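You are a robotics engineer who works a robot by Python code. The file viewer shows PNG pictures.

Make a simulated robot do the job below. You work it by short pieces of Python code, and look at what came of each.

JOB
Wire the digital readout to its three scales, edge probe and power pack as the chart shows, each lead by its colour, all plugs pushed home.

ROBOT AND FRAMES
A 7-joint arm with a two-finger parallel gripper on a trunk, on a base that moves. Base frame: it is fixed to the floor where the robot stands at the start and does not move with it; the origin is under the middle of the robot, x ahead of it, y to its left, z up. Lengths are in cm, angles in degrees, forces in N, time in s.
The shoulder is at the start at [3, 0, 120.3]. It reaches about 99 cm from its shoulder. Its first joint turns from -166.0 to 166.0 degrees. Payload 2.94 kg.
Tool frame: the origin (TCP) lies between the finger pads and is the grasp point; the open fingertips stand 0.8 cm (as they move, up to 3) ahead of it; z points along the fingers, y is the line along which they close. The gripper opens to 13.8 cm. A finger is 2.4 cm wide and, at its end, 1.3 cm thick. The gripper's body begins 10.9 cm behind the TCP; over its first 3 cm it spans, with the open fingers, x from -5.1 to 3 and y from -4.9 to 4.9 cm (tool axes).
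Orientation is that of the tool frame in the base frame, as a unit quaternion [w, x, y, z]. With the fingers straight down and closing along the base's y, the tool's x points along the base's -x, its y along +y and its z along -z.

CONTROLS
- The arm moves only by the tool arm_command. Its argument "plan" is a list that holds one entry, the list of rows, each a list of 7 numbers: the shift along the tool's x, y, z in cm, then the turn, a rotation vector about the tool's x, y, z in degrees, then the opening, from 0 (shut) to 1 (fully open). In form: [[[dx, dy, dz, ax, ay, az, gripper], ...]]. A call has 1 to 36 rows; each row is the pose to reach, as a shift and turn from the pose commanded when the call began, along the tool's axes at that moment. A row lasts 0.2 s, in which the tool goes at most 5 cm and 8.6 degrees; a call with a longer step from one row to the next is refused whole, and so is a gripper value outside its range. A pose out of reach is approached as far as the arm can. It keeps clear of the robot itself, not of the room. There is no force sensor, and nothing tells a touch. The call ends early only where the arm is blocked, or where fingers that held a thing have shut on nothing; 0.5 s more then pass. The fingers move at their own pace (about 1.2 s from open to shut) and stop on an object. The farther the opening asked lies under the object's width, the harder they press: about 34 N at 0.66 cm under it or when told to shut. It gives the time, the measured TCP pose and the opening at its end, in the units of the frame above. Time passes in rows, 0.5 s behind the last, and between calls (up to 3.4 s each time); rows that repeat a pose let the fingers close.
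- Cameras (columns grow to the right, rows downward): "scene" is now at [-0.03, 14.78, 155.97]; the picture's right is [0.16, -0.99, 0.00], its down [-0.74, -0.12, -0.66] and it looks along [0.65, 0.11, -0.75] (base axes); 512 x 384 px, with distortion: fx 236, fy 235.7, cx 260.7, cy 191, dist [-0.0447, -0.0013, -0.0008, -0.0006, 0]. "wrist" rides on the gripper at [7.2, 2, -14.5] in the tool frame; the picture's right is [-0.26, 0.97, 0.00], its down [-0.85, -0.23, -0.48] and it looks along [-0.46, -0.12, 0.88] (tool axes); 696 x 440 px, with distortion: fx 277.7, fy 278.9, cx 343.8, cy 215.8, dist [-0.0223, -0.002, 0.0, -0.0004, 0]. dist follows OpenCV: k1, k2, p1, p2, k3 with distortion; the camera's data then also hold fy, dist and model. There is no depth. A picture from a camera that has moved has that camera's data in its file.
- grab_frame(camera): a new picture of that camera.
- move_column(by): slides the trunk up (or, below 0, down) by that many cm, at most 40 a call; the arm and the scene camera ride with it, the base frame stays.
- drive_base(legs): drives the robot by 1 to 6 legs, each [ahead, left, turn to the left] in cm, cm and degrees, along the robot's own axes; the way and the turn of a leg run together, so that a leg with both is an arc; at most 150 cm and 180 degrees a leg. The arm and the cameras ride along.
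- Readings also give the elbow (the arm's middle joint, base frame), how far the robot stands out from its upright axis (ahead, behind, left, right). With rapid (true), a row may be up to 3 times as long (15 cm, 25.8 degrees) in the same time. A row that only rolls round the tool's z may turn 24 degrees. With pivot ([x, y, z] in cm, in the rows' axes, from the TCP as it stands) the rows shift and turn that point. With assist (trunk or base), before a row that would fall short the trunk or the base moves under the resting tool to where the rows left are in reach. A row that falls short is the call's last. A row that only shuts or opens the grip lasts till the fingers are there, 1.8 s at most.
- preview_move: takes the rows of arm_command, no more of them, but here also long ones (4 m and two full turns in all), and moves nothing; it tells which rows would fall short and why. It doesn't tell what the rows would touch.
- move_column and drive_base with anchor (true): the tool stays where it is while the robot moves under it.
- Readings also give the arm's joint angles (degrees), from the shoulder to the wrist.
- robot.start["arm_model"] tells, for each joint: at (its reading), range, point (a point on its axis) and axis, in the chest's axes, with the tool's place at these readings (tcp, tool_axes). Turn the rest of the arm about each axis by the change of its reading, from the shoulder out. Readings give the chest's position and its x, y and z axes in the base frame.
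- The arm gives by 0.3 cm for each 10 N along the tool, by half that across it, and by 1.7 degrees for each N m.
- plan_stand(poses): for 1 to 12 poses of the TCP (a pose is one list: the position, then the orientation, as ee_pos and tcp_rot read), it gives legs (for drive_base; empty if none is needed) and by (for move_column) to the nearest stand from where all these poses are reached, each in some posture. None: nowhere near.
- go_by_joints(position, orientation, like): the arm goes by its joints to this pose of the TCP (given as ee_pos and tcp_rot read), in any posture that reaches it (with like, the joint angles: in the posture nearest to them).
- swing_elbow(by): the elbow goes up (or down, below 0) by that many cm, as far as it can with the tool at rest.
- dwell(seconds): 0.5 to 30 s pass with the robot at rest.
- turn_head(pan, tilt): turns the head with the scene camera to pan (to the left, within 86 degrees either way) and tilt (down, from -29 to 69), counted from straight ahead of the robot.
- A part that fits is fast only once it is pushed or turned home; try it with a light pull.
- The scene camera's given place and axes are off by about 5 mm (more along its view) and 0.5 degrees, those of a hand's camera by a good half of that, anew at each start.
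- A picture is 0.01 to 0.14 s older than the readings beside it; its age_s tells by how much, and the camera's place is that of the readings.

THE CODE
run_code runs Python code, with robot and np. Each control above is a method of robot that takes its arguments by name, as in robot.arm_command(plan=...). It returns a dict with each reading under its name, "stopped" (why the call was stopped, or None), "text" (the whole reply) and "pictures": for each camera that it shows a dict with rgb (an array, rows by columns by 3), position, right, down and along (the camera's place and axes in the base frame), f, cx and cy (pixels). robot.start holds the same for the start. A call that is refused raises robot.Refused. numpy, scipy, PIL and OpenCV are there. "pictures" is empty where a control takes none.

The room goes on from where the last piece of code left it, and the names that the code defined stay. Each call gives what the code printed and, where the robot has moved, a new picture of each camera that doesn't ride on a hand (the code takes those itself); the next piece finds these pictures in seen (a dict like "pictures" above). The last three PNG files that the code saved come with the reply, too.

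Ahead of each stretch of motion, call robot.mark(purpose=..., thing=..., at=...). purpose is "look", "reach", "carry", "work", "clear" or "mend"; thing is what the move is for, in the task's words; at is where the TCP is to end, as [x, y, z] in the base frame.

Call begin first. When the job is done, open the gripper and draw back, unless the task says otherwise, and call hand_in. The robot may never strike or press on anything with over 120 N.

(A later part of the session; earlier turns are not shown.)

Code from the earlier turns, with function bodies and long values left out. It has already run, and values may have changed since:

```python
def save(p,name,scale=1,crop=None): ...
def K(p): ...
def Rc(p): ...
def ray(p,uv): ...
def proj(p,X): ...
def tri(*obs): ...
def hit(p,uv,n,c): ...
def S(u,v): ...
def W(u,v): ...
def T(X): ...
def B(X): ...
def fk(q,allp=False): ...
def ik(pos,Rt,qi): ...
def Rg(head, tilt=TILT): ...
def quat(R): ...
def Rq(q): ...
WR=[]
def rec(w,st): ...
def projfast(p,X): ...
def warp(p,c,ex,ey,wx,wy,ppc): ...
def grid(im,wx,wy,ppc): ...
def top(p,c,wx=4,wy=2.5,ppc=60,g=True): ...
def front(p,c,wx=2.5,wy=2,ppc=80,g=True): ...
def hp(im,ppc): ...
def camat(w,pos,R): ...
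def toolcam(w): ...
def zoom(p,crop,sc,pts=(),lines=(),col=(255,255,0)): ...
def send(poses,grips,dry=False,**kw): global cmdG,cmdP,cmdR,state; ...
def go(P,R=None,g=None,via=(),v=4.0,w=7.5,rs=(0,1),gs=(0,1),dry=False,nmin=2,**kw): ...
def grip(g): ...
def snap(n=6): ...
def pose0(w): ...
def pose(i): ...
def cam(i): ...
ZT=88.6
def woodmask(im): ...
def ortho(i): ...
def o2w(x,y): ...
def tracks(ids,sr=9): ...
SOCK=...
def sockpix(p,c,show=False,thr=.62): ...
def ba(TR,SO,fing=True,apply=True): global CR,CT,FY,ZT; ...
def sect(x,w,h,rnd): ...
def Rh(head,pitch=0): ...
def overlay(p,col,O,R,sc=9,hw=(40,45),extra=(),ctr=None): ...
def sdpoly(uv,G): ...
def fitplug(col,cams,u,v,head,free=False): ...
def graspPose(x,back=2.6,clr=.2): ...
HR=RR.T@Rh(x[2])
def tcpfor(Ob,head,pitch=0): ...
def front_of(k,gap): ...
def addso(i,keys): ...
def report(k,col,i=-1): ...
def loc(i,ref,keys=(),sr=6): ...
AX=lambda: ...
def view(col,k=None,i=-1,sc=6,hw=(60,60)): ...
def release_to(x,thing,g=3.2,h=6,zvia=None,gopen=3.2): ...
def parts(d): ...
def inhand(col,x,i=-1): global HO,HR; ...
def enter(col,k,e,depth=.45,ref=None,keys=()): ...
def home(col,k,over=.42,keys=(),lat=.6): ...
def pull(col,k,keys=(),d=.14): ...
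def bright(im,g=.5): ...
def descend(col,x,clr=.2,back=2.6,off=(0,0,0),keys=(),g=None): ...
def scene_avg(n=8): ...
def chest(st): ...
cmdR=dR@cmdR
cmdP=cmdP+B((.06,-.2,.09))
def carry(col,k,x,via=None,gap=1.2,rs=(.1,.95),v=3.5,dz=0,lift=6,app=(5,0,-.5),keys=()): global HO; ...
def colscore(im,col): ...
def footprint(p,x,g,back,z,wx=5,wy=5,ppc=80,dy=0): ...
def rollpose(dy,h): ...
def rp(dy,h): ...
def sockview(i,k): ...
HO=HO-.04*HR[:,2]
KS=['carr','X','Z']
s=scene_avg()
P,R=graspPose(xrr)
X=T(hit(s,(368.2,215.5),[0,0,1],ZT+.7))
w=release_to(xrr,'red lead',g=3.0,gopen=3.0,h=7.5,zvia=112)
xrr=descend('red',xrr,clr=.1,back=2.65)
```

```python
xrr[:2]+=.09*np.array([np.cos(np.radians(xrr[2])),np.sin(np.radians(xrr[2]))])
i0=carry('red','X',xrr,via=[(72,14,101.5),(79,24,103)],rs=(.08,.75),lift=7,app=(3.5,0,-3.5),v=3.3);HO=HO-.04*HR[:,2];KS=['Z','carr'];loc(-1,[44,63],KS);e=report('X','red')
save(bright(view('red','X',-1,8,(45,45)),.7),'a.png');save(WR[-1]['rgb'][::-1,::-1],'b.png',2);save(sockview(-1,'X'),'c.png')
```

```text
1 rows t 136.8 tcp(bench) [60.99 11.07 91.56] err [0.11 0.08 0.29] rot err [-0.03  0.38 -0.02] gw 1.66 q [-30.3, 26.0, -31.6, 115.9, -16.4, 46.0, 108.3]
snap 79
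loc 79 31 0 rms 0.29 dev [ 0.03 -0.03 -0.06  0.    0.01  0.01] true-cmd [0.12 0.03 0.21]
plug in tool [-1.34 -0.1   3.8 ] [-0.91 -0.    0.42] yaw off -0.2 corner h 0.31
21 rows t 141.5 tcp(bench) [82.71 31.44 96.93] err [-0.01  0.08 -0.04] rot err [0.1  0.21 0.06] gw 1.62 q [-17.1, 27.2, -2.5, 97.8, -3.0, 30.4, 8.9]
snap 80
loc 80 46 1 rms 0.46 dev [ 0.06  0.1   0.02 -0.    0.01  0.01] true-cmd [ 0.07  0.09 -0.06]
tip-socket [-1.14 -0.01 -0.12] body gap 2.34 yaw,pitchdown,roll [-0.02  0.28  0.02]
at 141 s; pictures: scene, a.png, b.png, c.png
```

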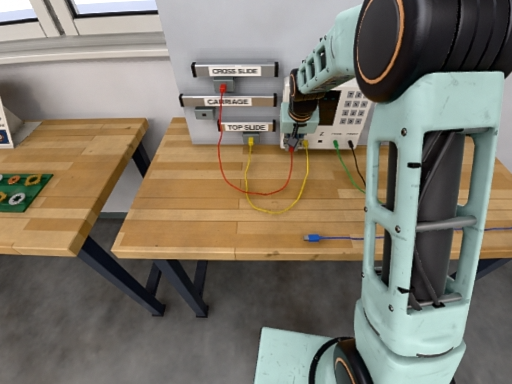

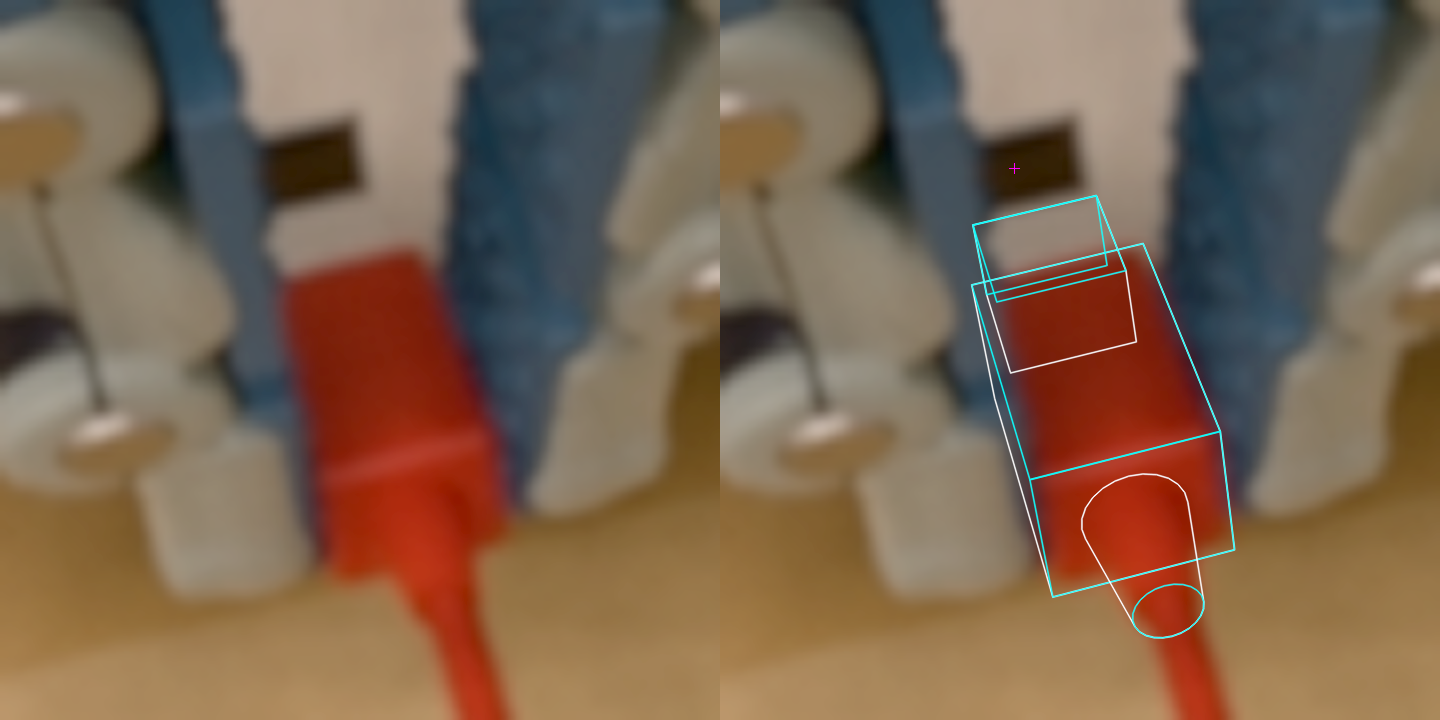

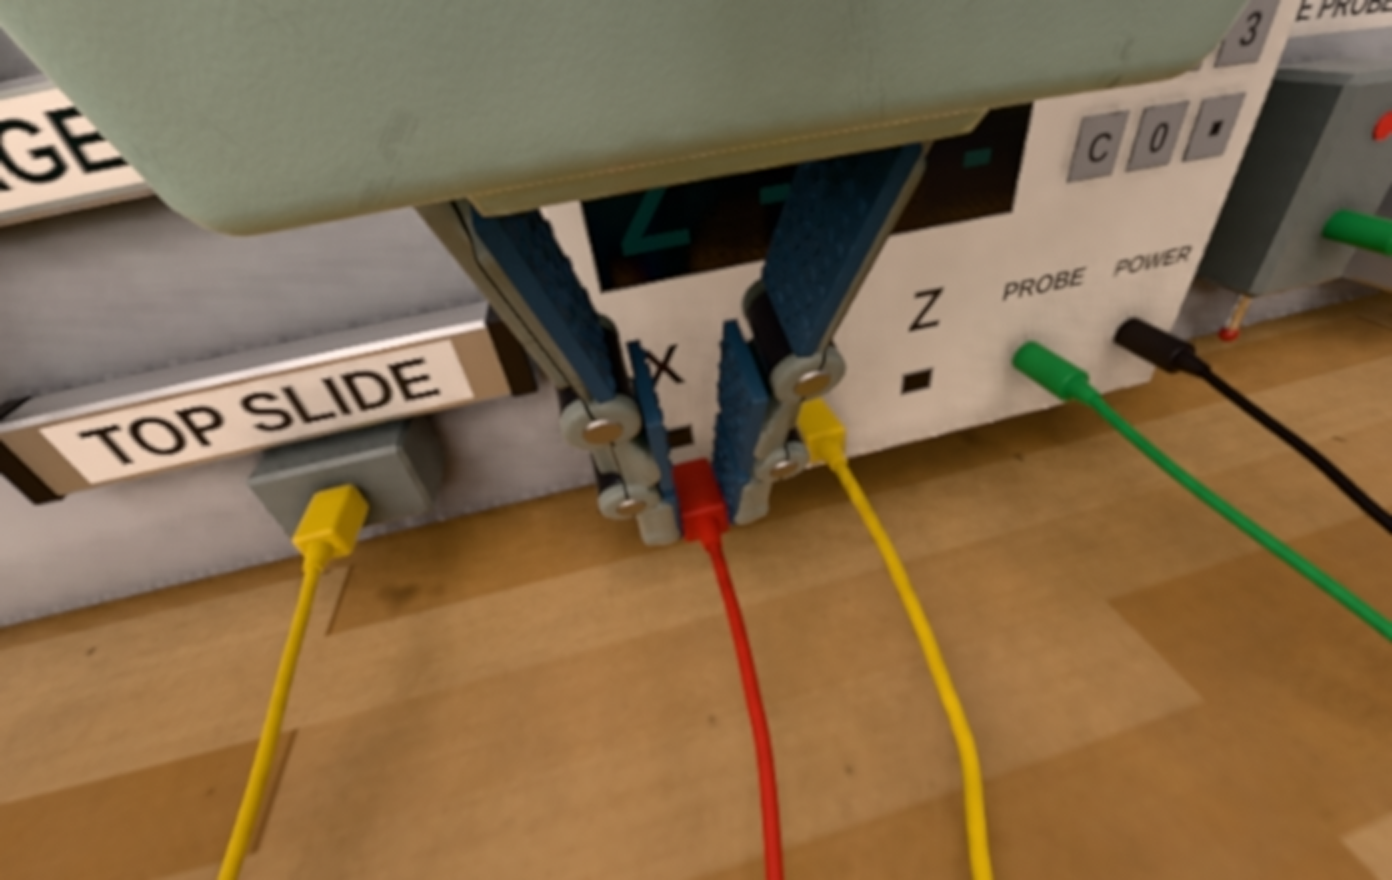

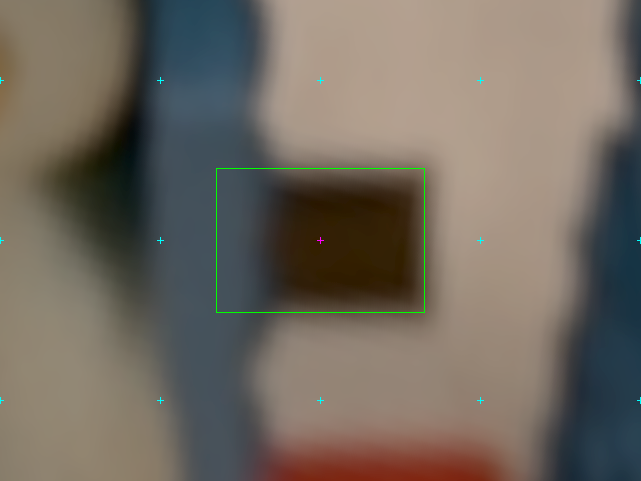

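```python
HO=HO+.03*HR[:,2];e=report('X','red');e[2]*=.7
e=enter('red','X',e,depth=.6,keys=KS)
im=view('red','X',-1,8,(45,35))
if e[0]>.2:
    e=home('red','X',over=.85,keys=KS,lat=.6)
    if e[0]>1.08: e=pull('red','X',KS,d=.14)
save(bright(np.vstack([im,view('red','X',-1,8,(45,35))]),.7),'a.png')
xb=np.array([52.9,28.85,93.]);P,R=graspPose(xb);go(P,R,via=[cmdP-7*cmdR[:,2]-B((1.5,0,0)),P+[0,0,14]],rs=(.2,.8),dry=True)
```

```text
tip-socket [-1.14 -0.01 -0.09] body gap 2.34 yaw,pitchdown,roll [-0.02  0.28  0.02]
6 rows t 142.9 tcp(bench) [84.16 31.63 96.97] err [-0.29  0.27 -0.06] rot err [0.01 0.45 0.04] gw 1.62 q [-16.7, 29.4, -2.3, 94.0, -2.8, 32.3, 8.5]
snap 81
loc 81 57 1 rms 0.55 dev [-0.02 -0.07 -0.01 -0.02  0.01  0.04] true-cmd [-0.31  0.11 -0.03]
tip-socket [ 0.2   0.01 -0.02] body gap 1.0 yaw,pitchdown,roll [-0.02  0.56  0.01]
tip-socket [ 0.2   0.01 -0.02] body gap 1.0 yaw,pitchdown,roll [-0.02  0.56  0.01]
7 rows t 144.5 tcp(bench) [85.05 31.49 97.04] err [-0.94  0.15 -0.  ] rot err [0.09 1.5  0.04] gw 1.62 q [-16.3, 31.4, -2.0, 90.3, -2.5, 35.0, 8.1]
snap 82
loc 82 63 1 rms 0.5 dev [-0.02 -0.   -0.03 -0.01  0.01  0.  ] true-cmd [-0.94  0.12  0.05]
tip-socket [1.06 0.02 0.  ] body gap 0.14 yaw,pitchdown,roll [-0.01  1.51  0.01]
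20 every row is in reach
at 145 s; pictures: scene, a.png
```

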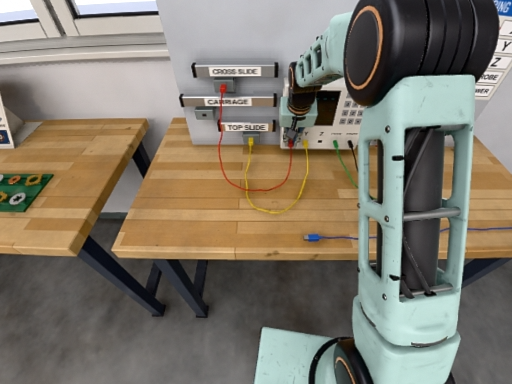

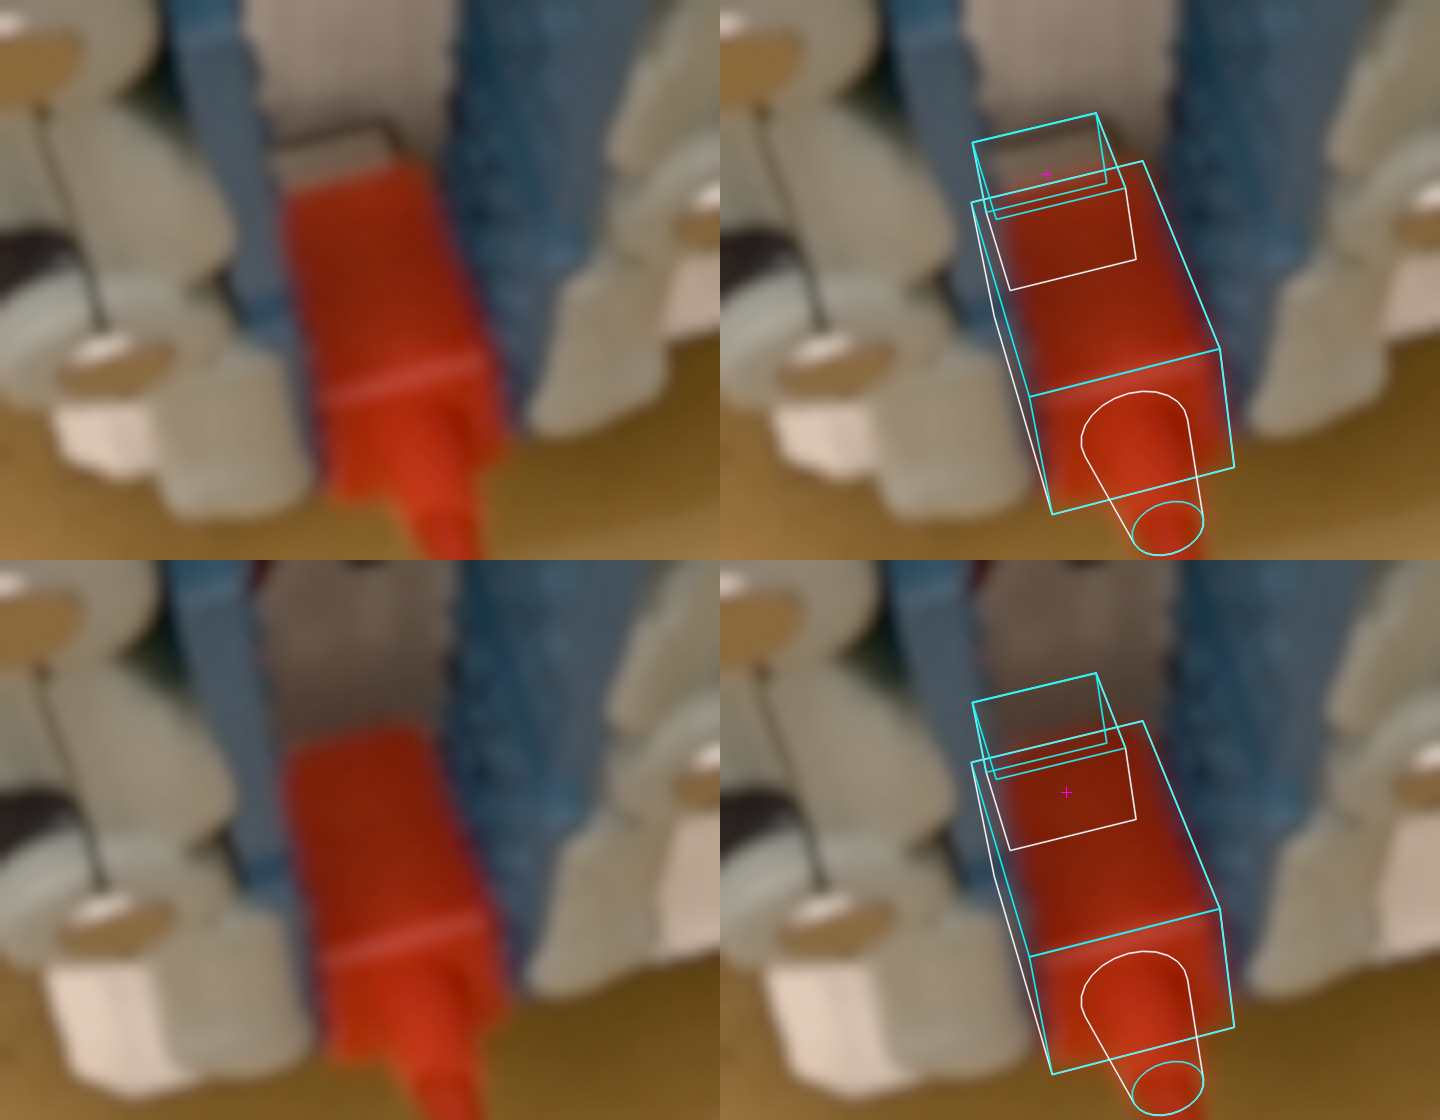

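```python
go(cmdP+.25*AX(),v=.3,nmin=1);snap();loc(-1,[82],KS);report('X','red');im=view('red','X',-1,8,(45,35))
e=pull('red','X',KS,d=.14)
save(bright(np.vstack([im,view('red','X',-1,8,(45,35))]),.7),'a.png')
```

```text
2 rows t 145.2 tcp(bench) [85.07 31.49 97.06] err [-1.17  0.15  0.02] rot err [-0.01  1.87  0.13] gw 1.62 q [-16.2, 31.7, -2.0, 89.7, -2.5, 35.7, 8.0]
snap 83
loc 83 84 1 rms 0.25 dev [-0.01  0.04  0.05  0.03 -0.01 -0.01] true-cmd [-1.15  0.13  0.05]
tip-socket [ 1.08  0.02 -0.02] body gap 0.12 yaw,pitchdown,roll [-0.02  1.9  -0.01]
6 rows t 146.5 tcp(bench) [85.   31.49 96.99] err [ 0.05  0.14 -0.05] rot err [0.12 0.44 0.07] gw 1.62 q [-16.5, 30.4, -2.1, 92.1, -2.7, 33.1, 8.3]
snap 84
loc 84 73 1 rms 0.33 dev [0.01 0.09 0.04 0.01 0.02 0.04] true-cmd [ 0.05  0.13 -0.02]
tip-socket [1.05 0.03 0.  ] body gap 0.15 yaw,pitchdown,roll [0.   0.59 0.01]
at 147 s; pictures: scene, a.png
```

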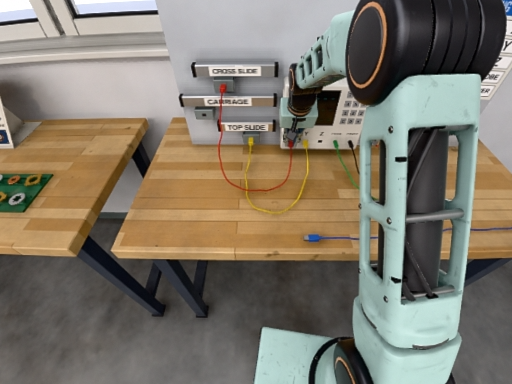

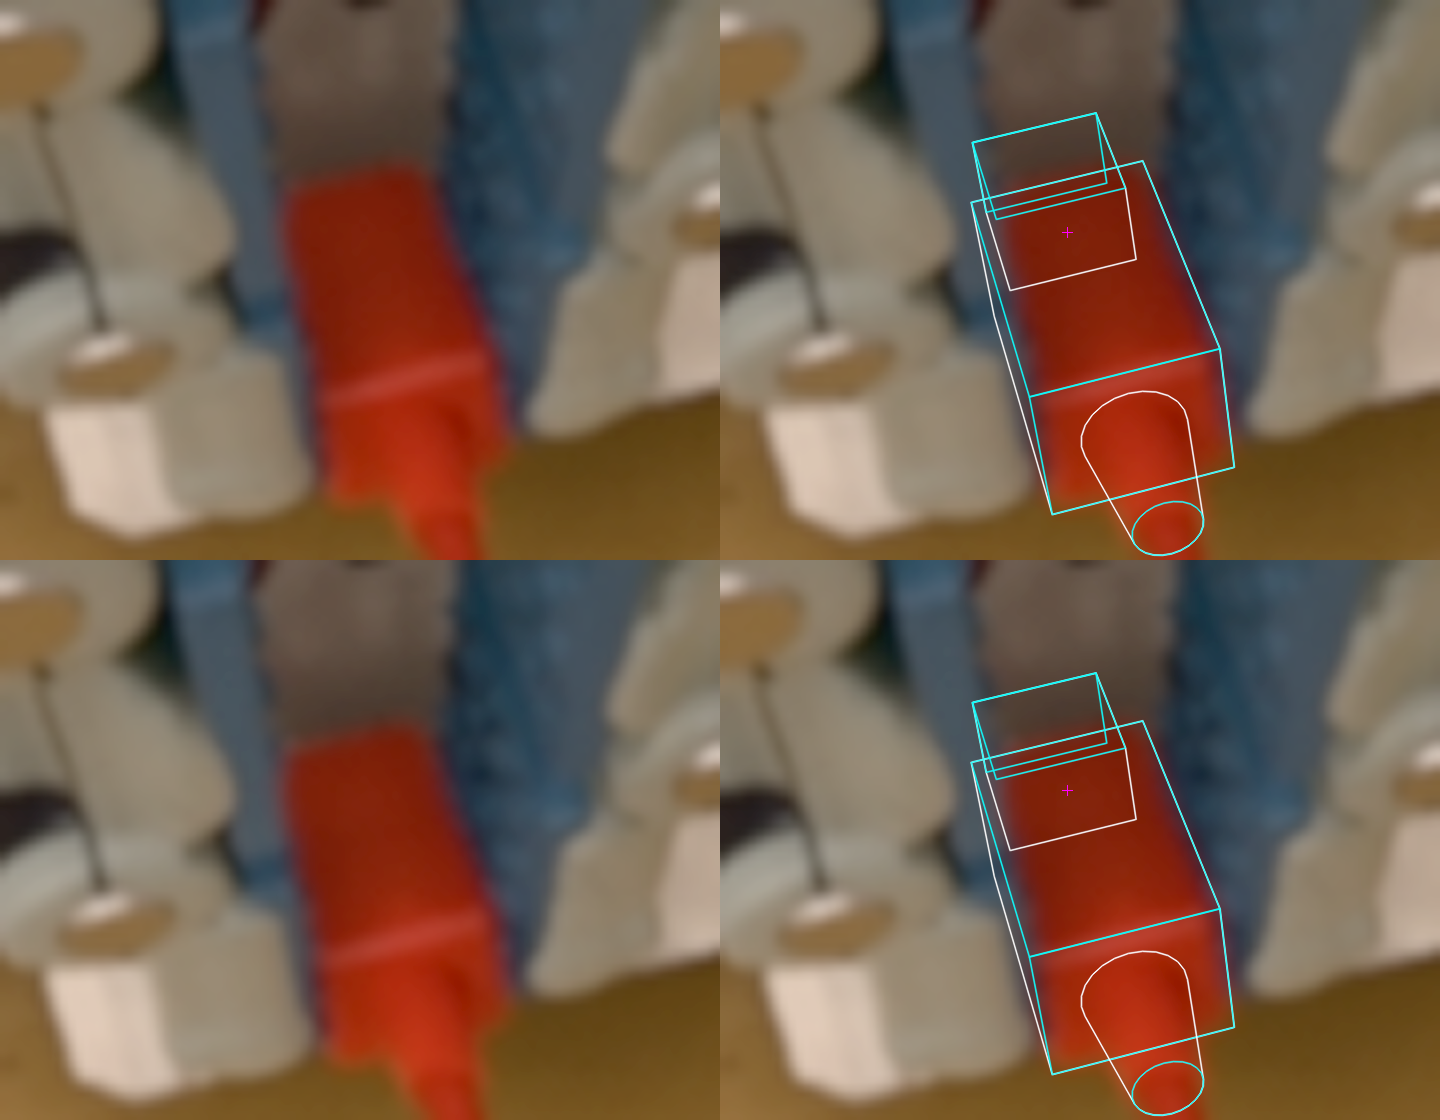

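```python
w=release_to(xb,'blue lead',g=3.2,gopen=2.9);loc(-2,[84],KS);loc(-1,[3,31,68]);iX=len(WR)-2
xb=fitplug('blue',[cam(-1)],*xb)
save(w['rgb'][::-1,::-1],'b.png',2)
save(bright(np.vstack([overlay(cam(-1),'red',B(SOCK['X']),Rh(FY),10,(36,22)),overlay(cam(-1),'yellow',B(SOCK['Y']),Rh(FY),10,(36,22)),overlay(cam(-1),'blue',B((*xb[:2],ZT+.68)),Rh(xb[2]),8,(45,35))]),.8),'a.png')
loc(49,[48],['X','Z'])
save(bright(np.vstack([overlay(cam(iX),'red',B(SOCK['X']),Rh(FY),8,(45,32)),overlay(cam(49),'yellow',B(SOCK['Y']),Rh(FY),8,(45,32))]),.8),'c.png')
```

```text
1 rows t 147.1 tcp(bench) [84.95 31.43 97.17] err [0.   0.08 0.13] rot err [ 0.08 -0.03  0.07] gw 2.87 q [-16.6, 30.0, -2.3, 92.9, -2.8, 32.1, 8.4]
snap 85
18 rows t 151.2 tcp(bench) [53.16 26.27 97.55] err [0.12 0.2  0.18] rot err [-0.12  0.13 -0.17] gw 3.19 q [12.9, 4.9, 2.7, 128.8, 26.7, 59.0, -128.4]
snap 86
loc 85 66 1 rms 0.43 dev [-0.04  0.07 -0.    0.01  0.    0.02] true-cmd [-0.03  0.13  0.14]
loc 86 13 0 rms 0.68 dev [-0.11 -0.05 -0.   -0.    0.   -0.02] true-cmd [0.02 0.15 0.17]
blue fit [52.88 28.88 92.36] rms 0.088
loc 49 75 2 rms 0.47 dev [-0.04  0.14  0.07  0.02 -0.    0.02] true-cmd [-0.05  0.12  0.08]
at 151 s; pictures: scene, b.png, a.png, c.png
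```

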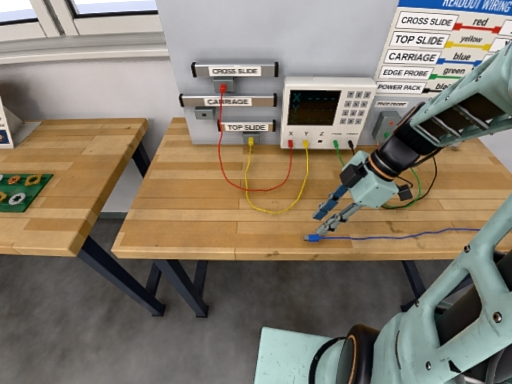

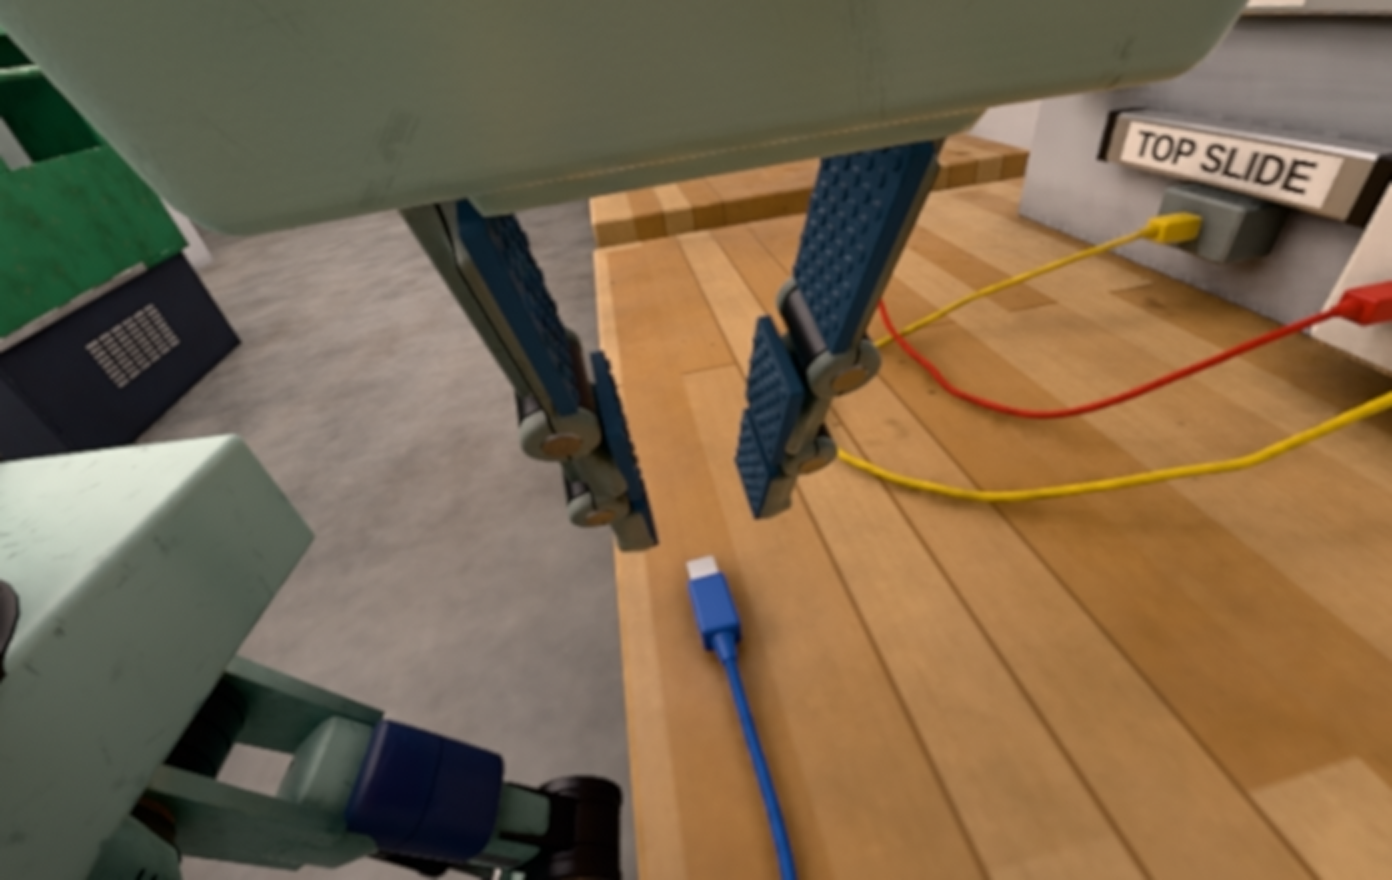

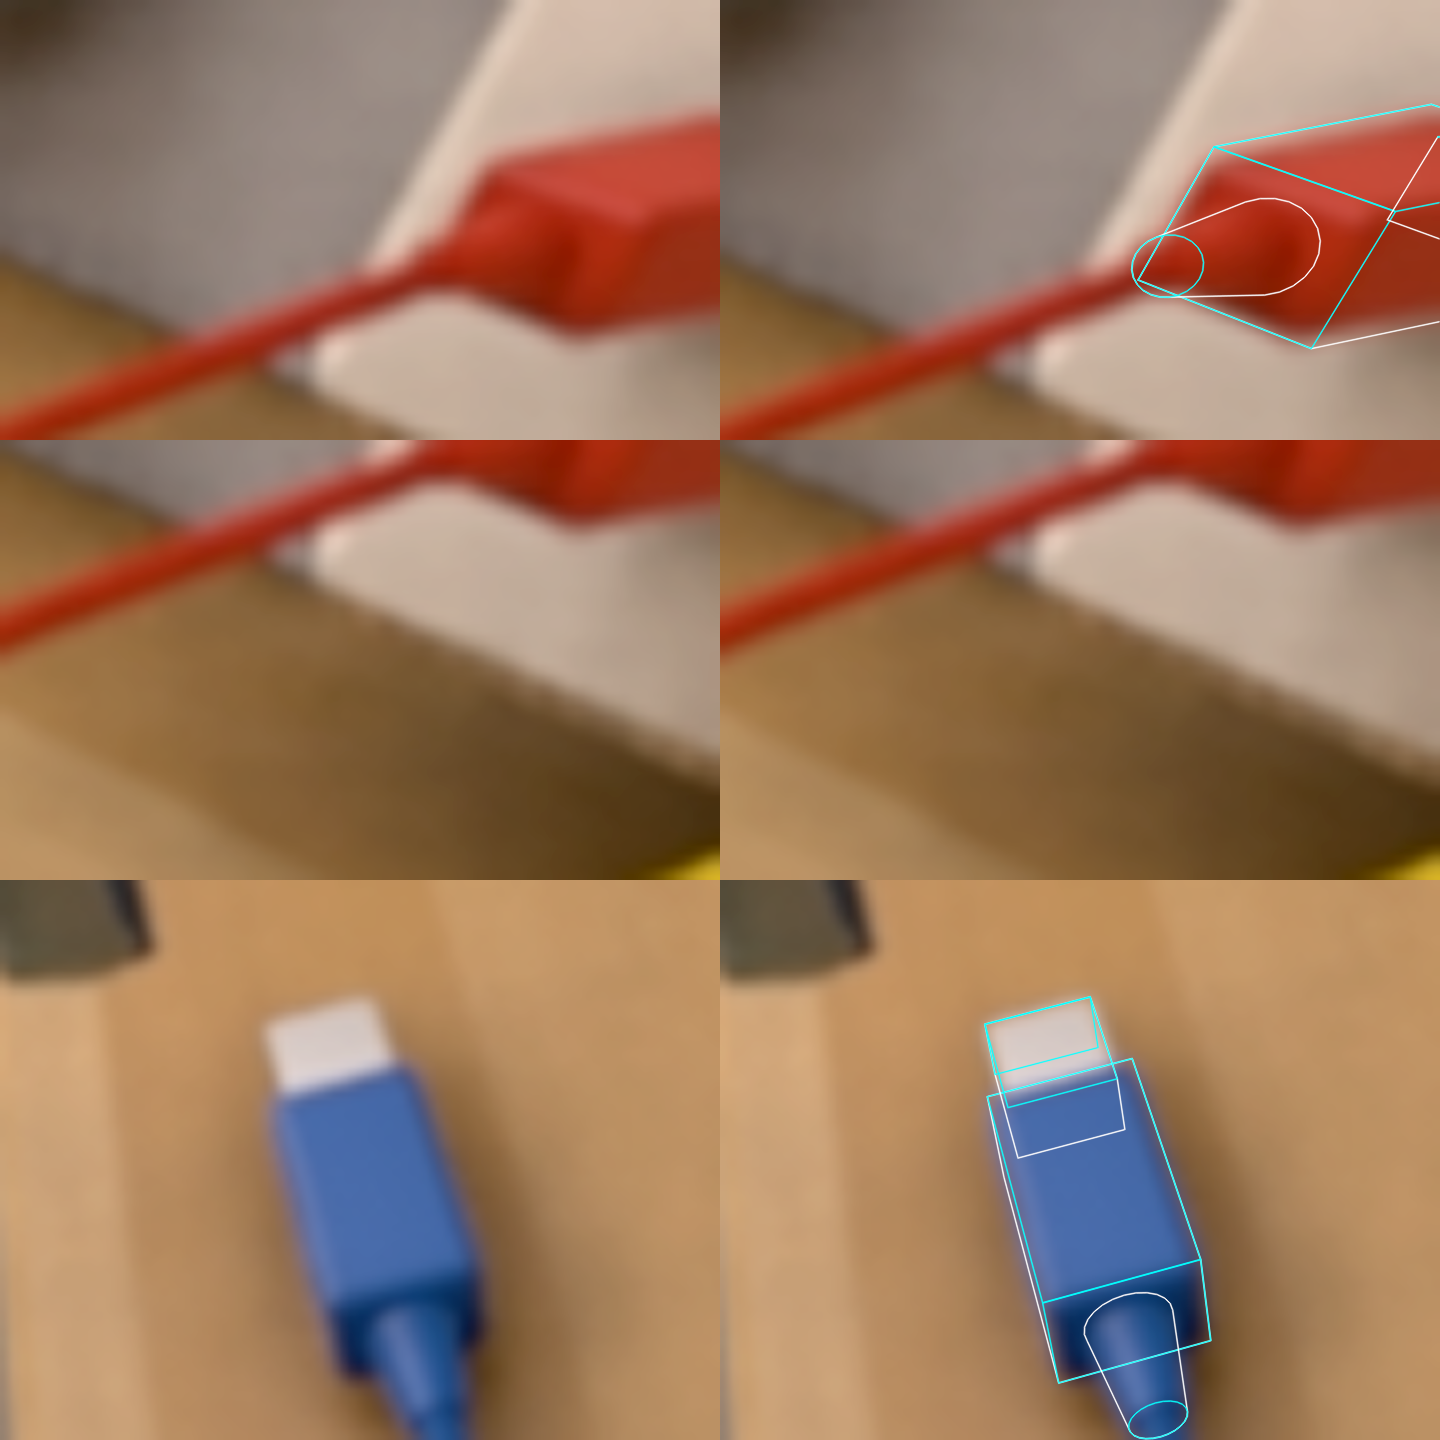

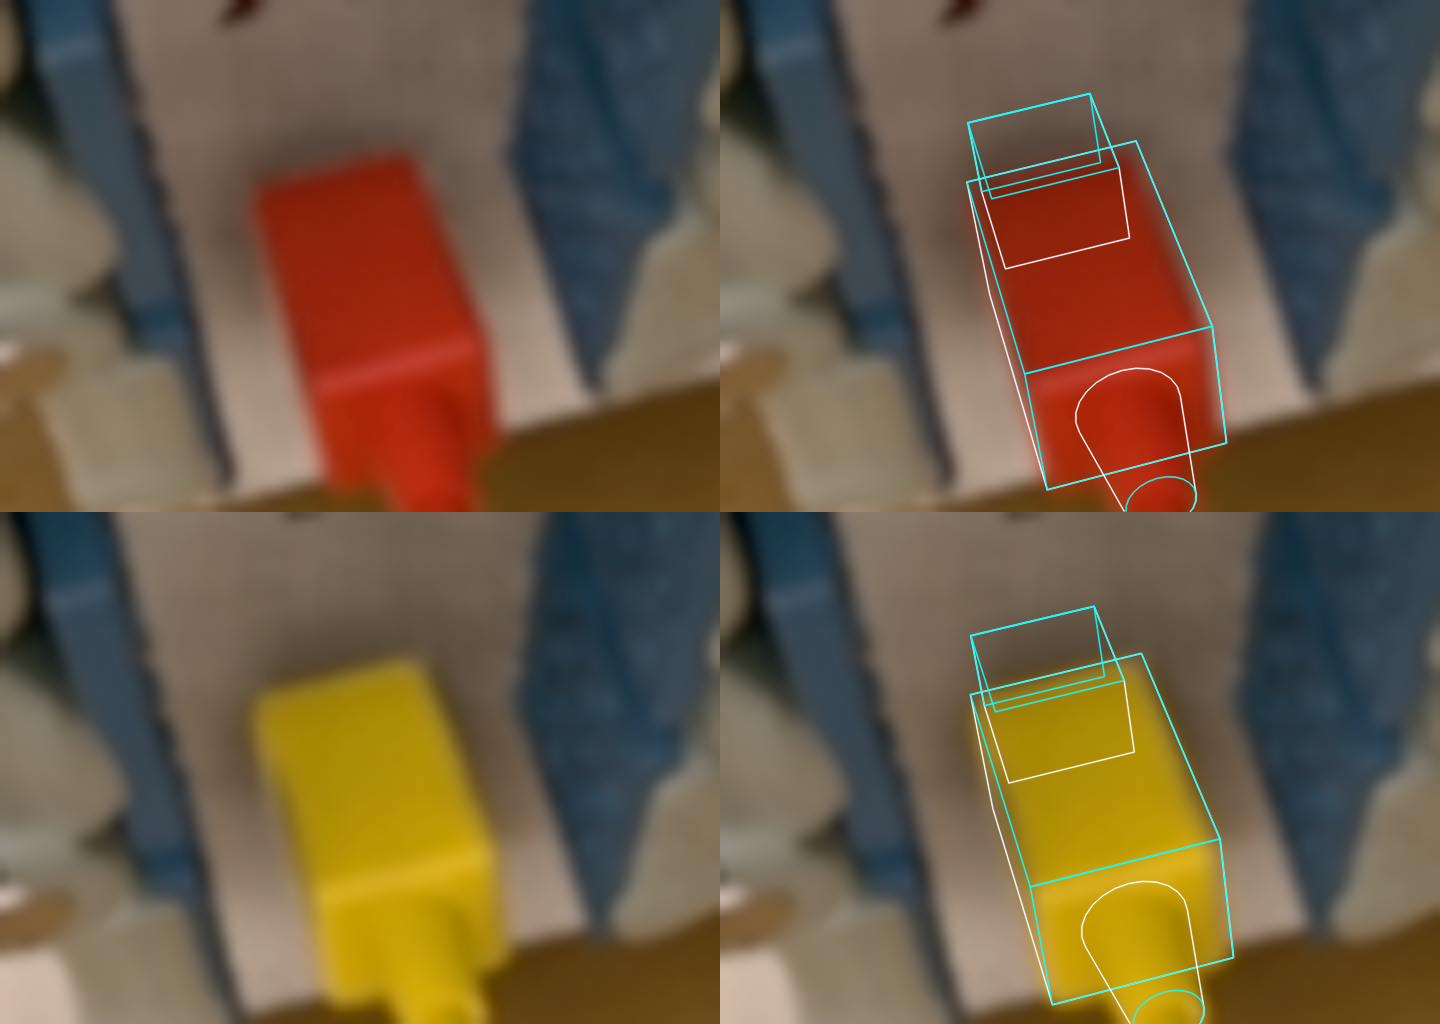

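```python
xb=descend('blue',xb,clr=.05,back=2.7)
```

```text
4 rows t 152.5 tcp(bench) [52.95 26.12 91.5 ] err [-0.01  0.2   0.28] rot err [0.14 0.28 0.1 ] gw 3.19 q [13.6, 12.5, 3.0, 132.4, 30.1, 49.4, -134.5]
snap 87
loc 87 19 0 rms 0.85 dev [-0.13 -0.   -0.06  0.01  0.02 -0.01] true-cmd [-0.1   0.11  0.25]
blue fit [52.87 28.86 92.05] rms 0.24
plug in tool [-1.35 -0.14  3.79] [-0.91 -0.    0.42] yaw off -0.2 corner h 0.3
at 152 s; pictures: scene, a.png
```

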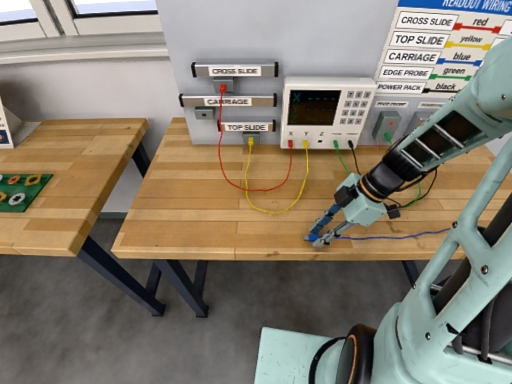

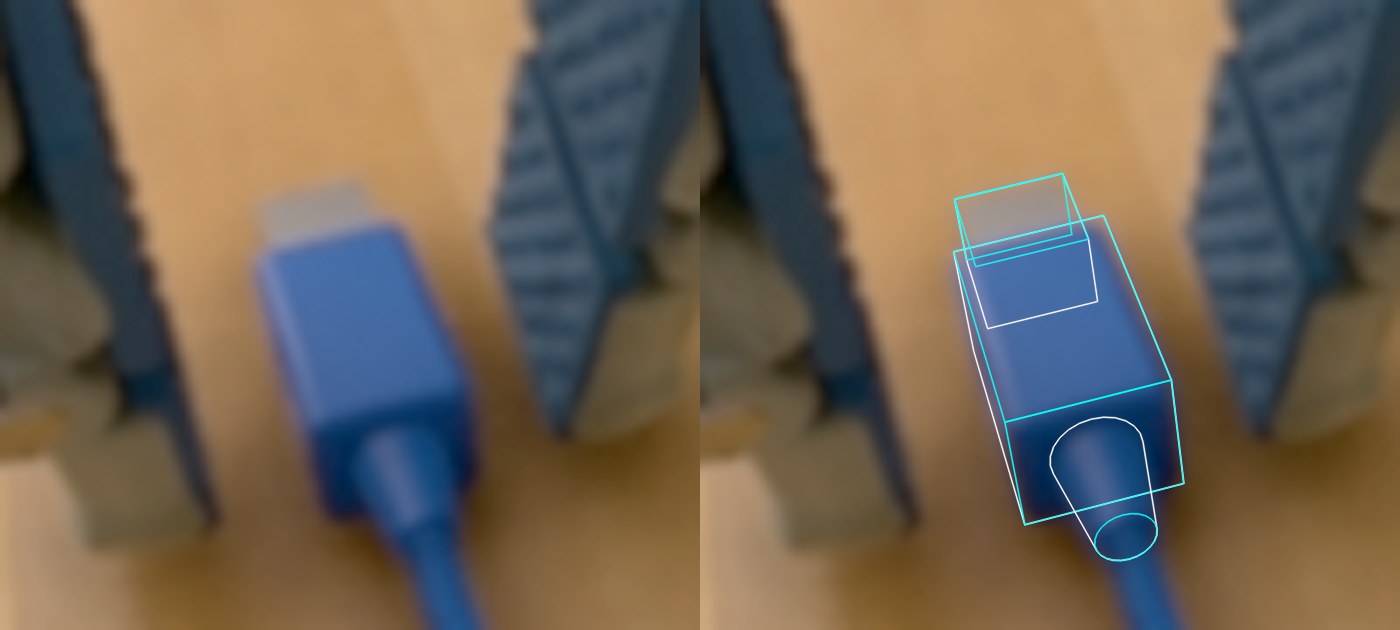

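```python
i0=carry('blue','carr',xb,via=[(56,48,102),(65,62,106)],rs=(.3,.88),lift=6,app=(9,-.5,0),v=3.6,gap=1.3);HO=HO-.04*HR[:,2];loc(-1,[50,63,72]);e=report('carr','blue')
save(bright(np.vstack([view('blue',None,i0,8,(45,35)),view('blue','carr',-1,8,(45,45))]),.7),'a.png');save(WR[-1]['rgb'][::-1,::-1],'b.png',2);save(sockview(-1,'carr'),'c.png')
```

```text
1 rows t 153.2 tcp(bench) [52.96 26.12 91.48] err [0.   0.2  0.26] rot err [-0.03  0.31  0.02] gw 1.6 q [13.6, 12.4, 3.0, 132.5, 30.1, 49.3, -134.5]
snap 88
loc 88 35 0 rms 0.56 dev [-0.14  0.01 -0.01  0.   -0.    0.  ] true-cmd [-0.1   0.12  0.27]
plug in tool [-1.34 -0.14  3.8 ] [-0.91 -0.    0.42] yaw off -0.2 corner h 0.32
24 rows t 158.5 tcp(bench) [ 84.81  60.2  105.97] err [-0.03  0.18  0.06] rot err [0.22 0.13 0.09] gw 1.64 q [-38.1, 43.2, 8.5, 55.5, -22.1, 62.3, 41.9]
snap 89
loc 89 35 0 rms 0.36 dev [-0.13  0.11  0.02  0.01  0.01 -0.04] true-cmd [-0.15  0.26  0.06]
tip-socket [-1.46  0.16  0.01] body gap 2.66 yaw,pitchdown,roll [-0.05  0.15  0.12]
at 158 s; pictures: scene, a.png, b.png, c.png
```

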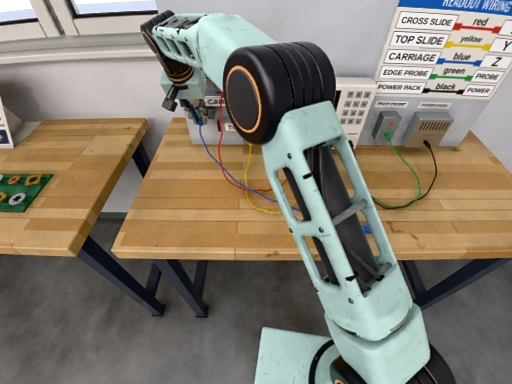

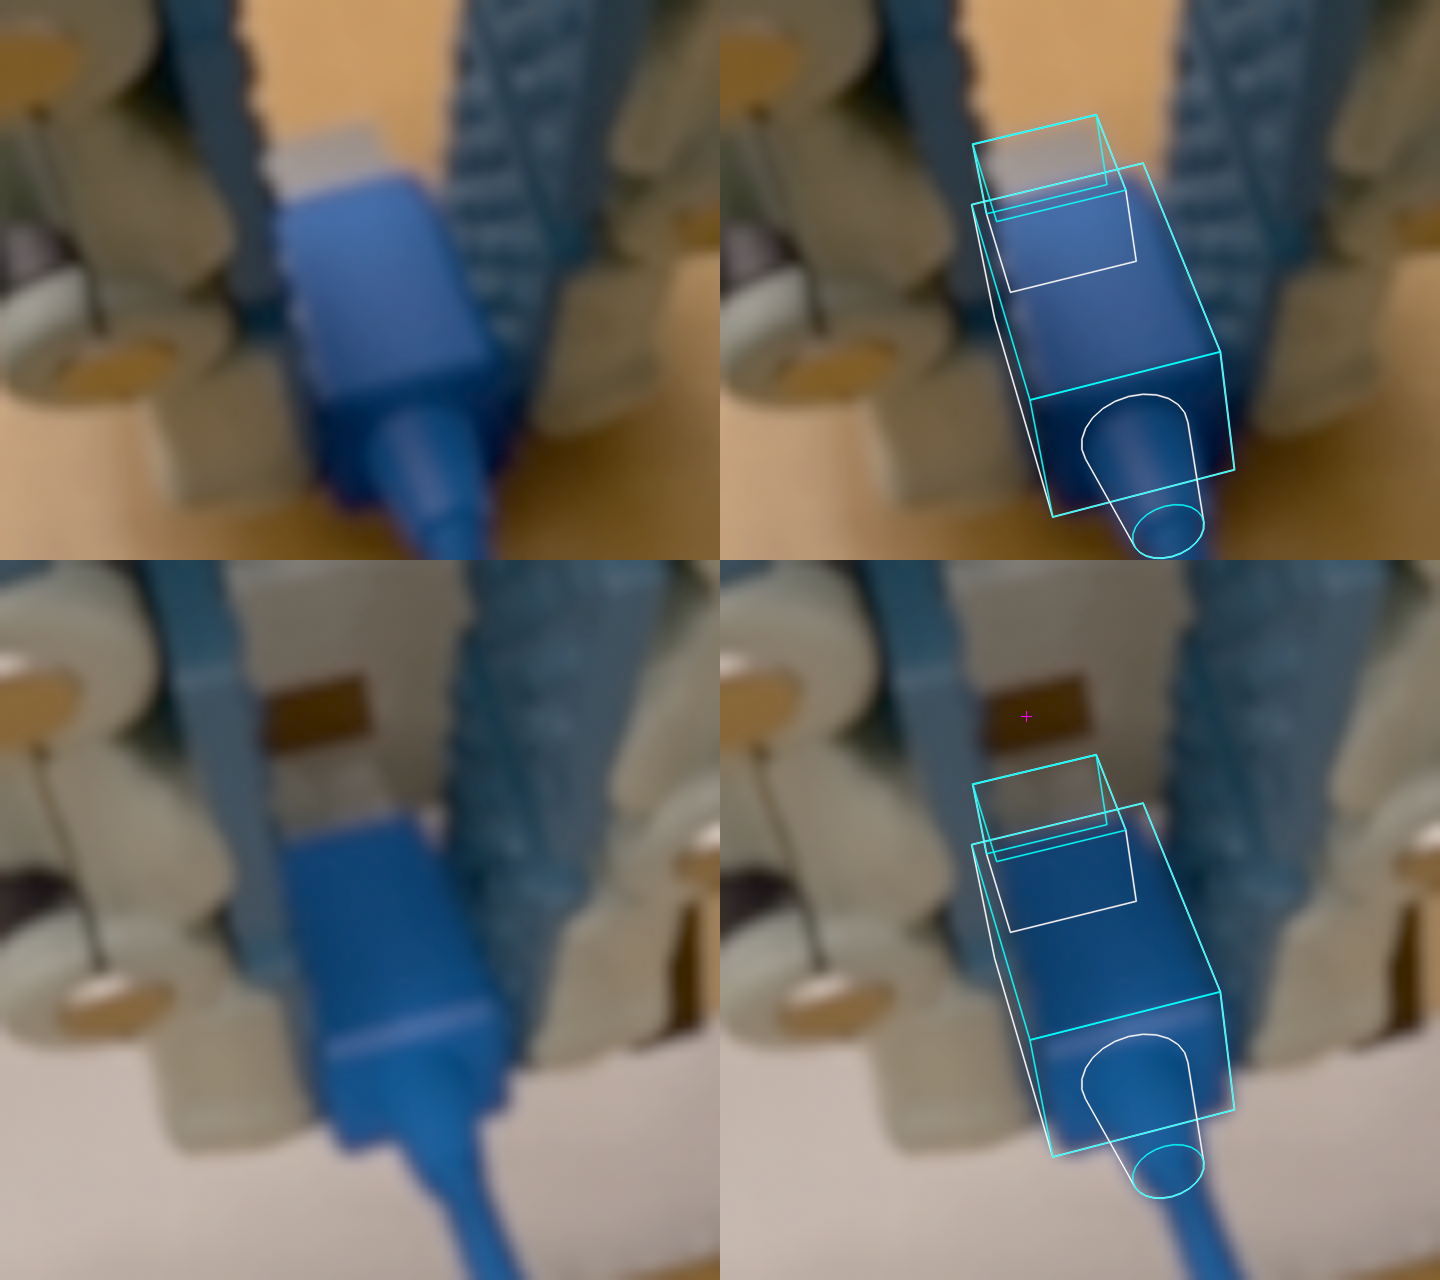

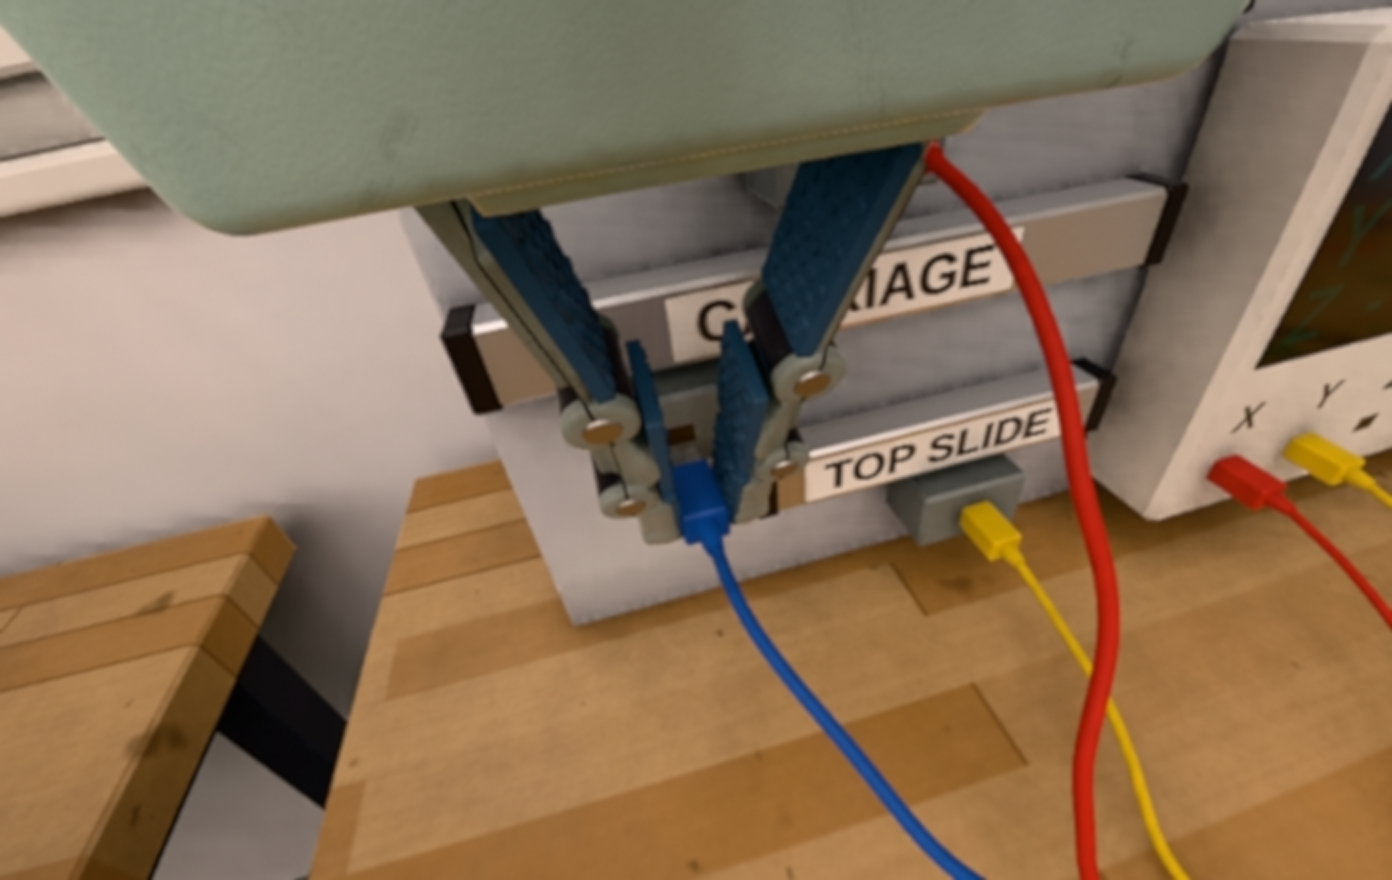

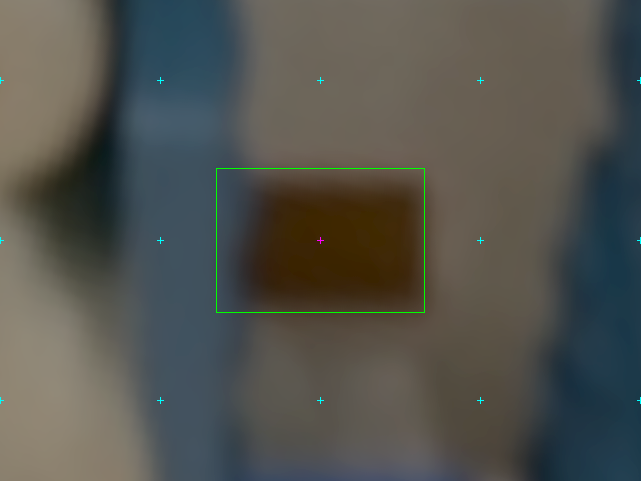

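```python
KS=[];e[1]=.1;e[2]=0
e=enter('blue','carr',e,depth=.6,keys=KS)
im=view('blue','carr',-1,8,(45,35))
if e[0]>.19:
    e=home('blue','carr',over=.85,keys=KS,lat=.6)
    if e[0]>1.05: e=pull('blue','carr',KS,d=.14)
save(bright(np.vstack([im,view('blue','carr',-1,8,(45,35))]),.7),'a.png')
s=scene_avg();save(s,'c.png',6,(190,110,420,270))
```

```text
7 rows t 160.3 tcp(bench) [ 86.8   60.03 105.88] err [-0.11  0.13 -0.03] rot err [ 0.04  0.37 -0.07] gw 1.6 q [-37.4, 47.3, 8.7, 48.0, -21.6, 65.5, 39.4]
snap 90
loc 90 29 0 rms 0.44 dev [-0.06  0.15  0.11  0.01  0.    0.  ] true-cmd [-0.21  0.18  0.07]
tip-socket [ 0.53 -0.03 -0.  ] body gap 0.67 yaw,pitchdown,roll [-0.04  0.51  0.01]
tip-socket [ 0.53 -0.03 -0.  ] body gap 0.67 yaw,pitchdown,roll [-0.04  0.51  0.01]
7 rows t 162.0 tcp(bench) [ 87.48  60.   105.98] err [-0.73  0.09  0.07] rot err [-0.    1.21 -0.1 ] gw 1.6 q [-37.3, 50.5, 8.9, 42.0, -21.1, 68.8, 37.8]
snap 91
loc 91 32 0 rms 0.36 dev [-0.05  0.15  0.04  0.02  0.   -0.02] true-cmd [-0.81  0.2   0.1 ]
tip-socket [ 1.2  -0.01 -0.03] body gap 0.0 yaw,pitchdown,roll [-0.2   1.24 -0.1 ]
5 rows t 163.2 tcp(bench) [ 87.37  60.14 105.92] err [0.11 0.22 0.01] rot err [0.21 0.02 0.09] gw 1.6 q [-37.4, 48.1, 8.5, 46.7, -21.6, 65.5, 39.1]
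snap 92
loc 92 30 0 rms 0.36 dev [-0.01 -0.    0.06 -0.01  0.   -0.01] true-cmd [0.04 0.14 0.06]
tip-socket [ 1.15 -0.04  0.01] body gap 0.05 yaw,pitchdown,roll [-0.02  0.15  0.15]
at 163 s; pictures: scene, a.png, c.png
```

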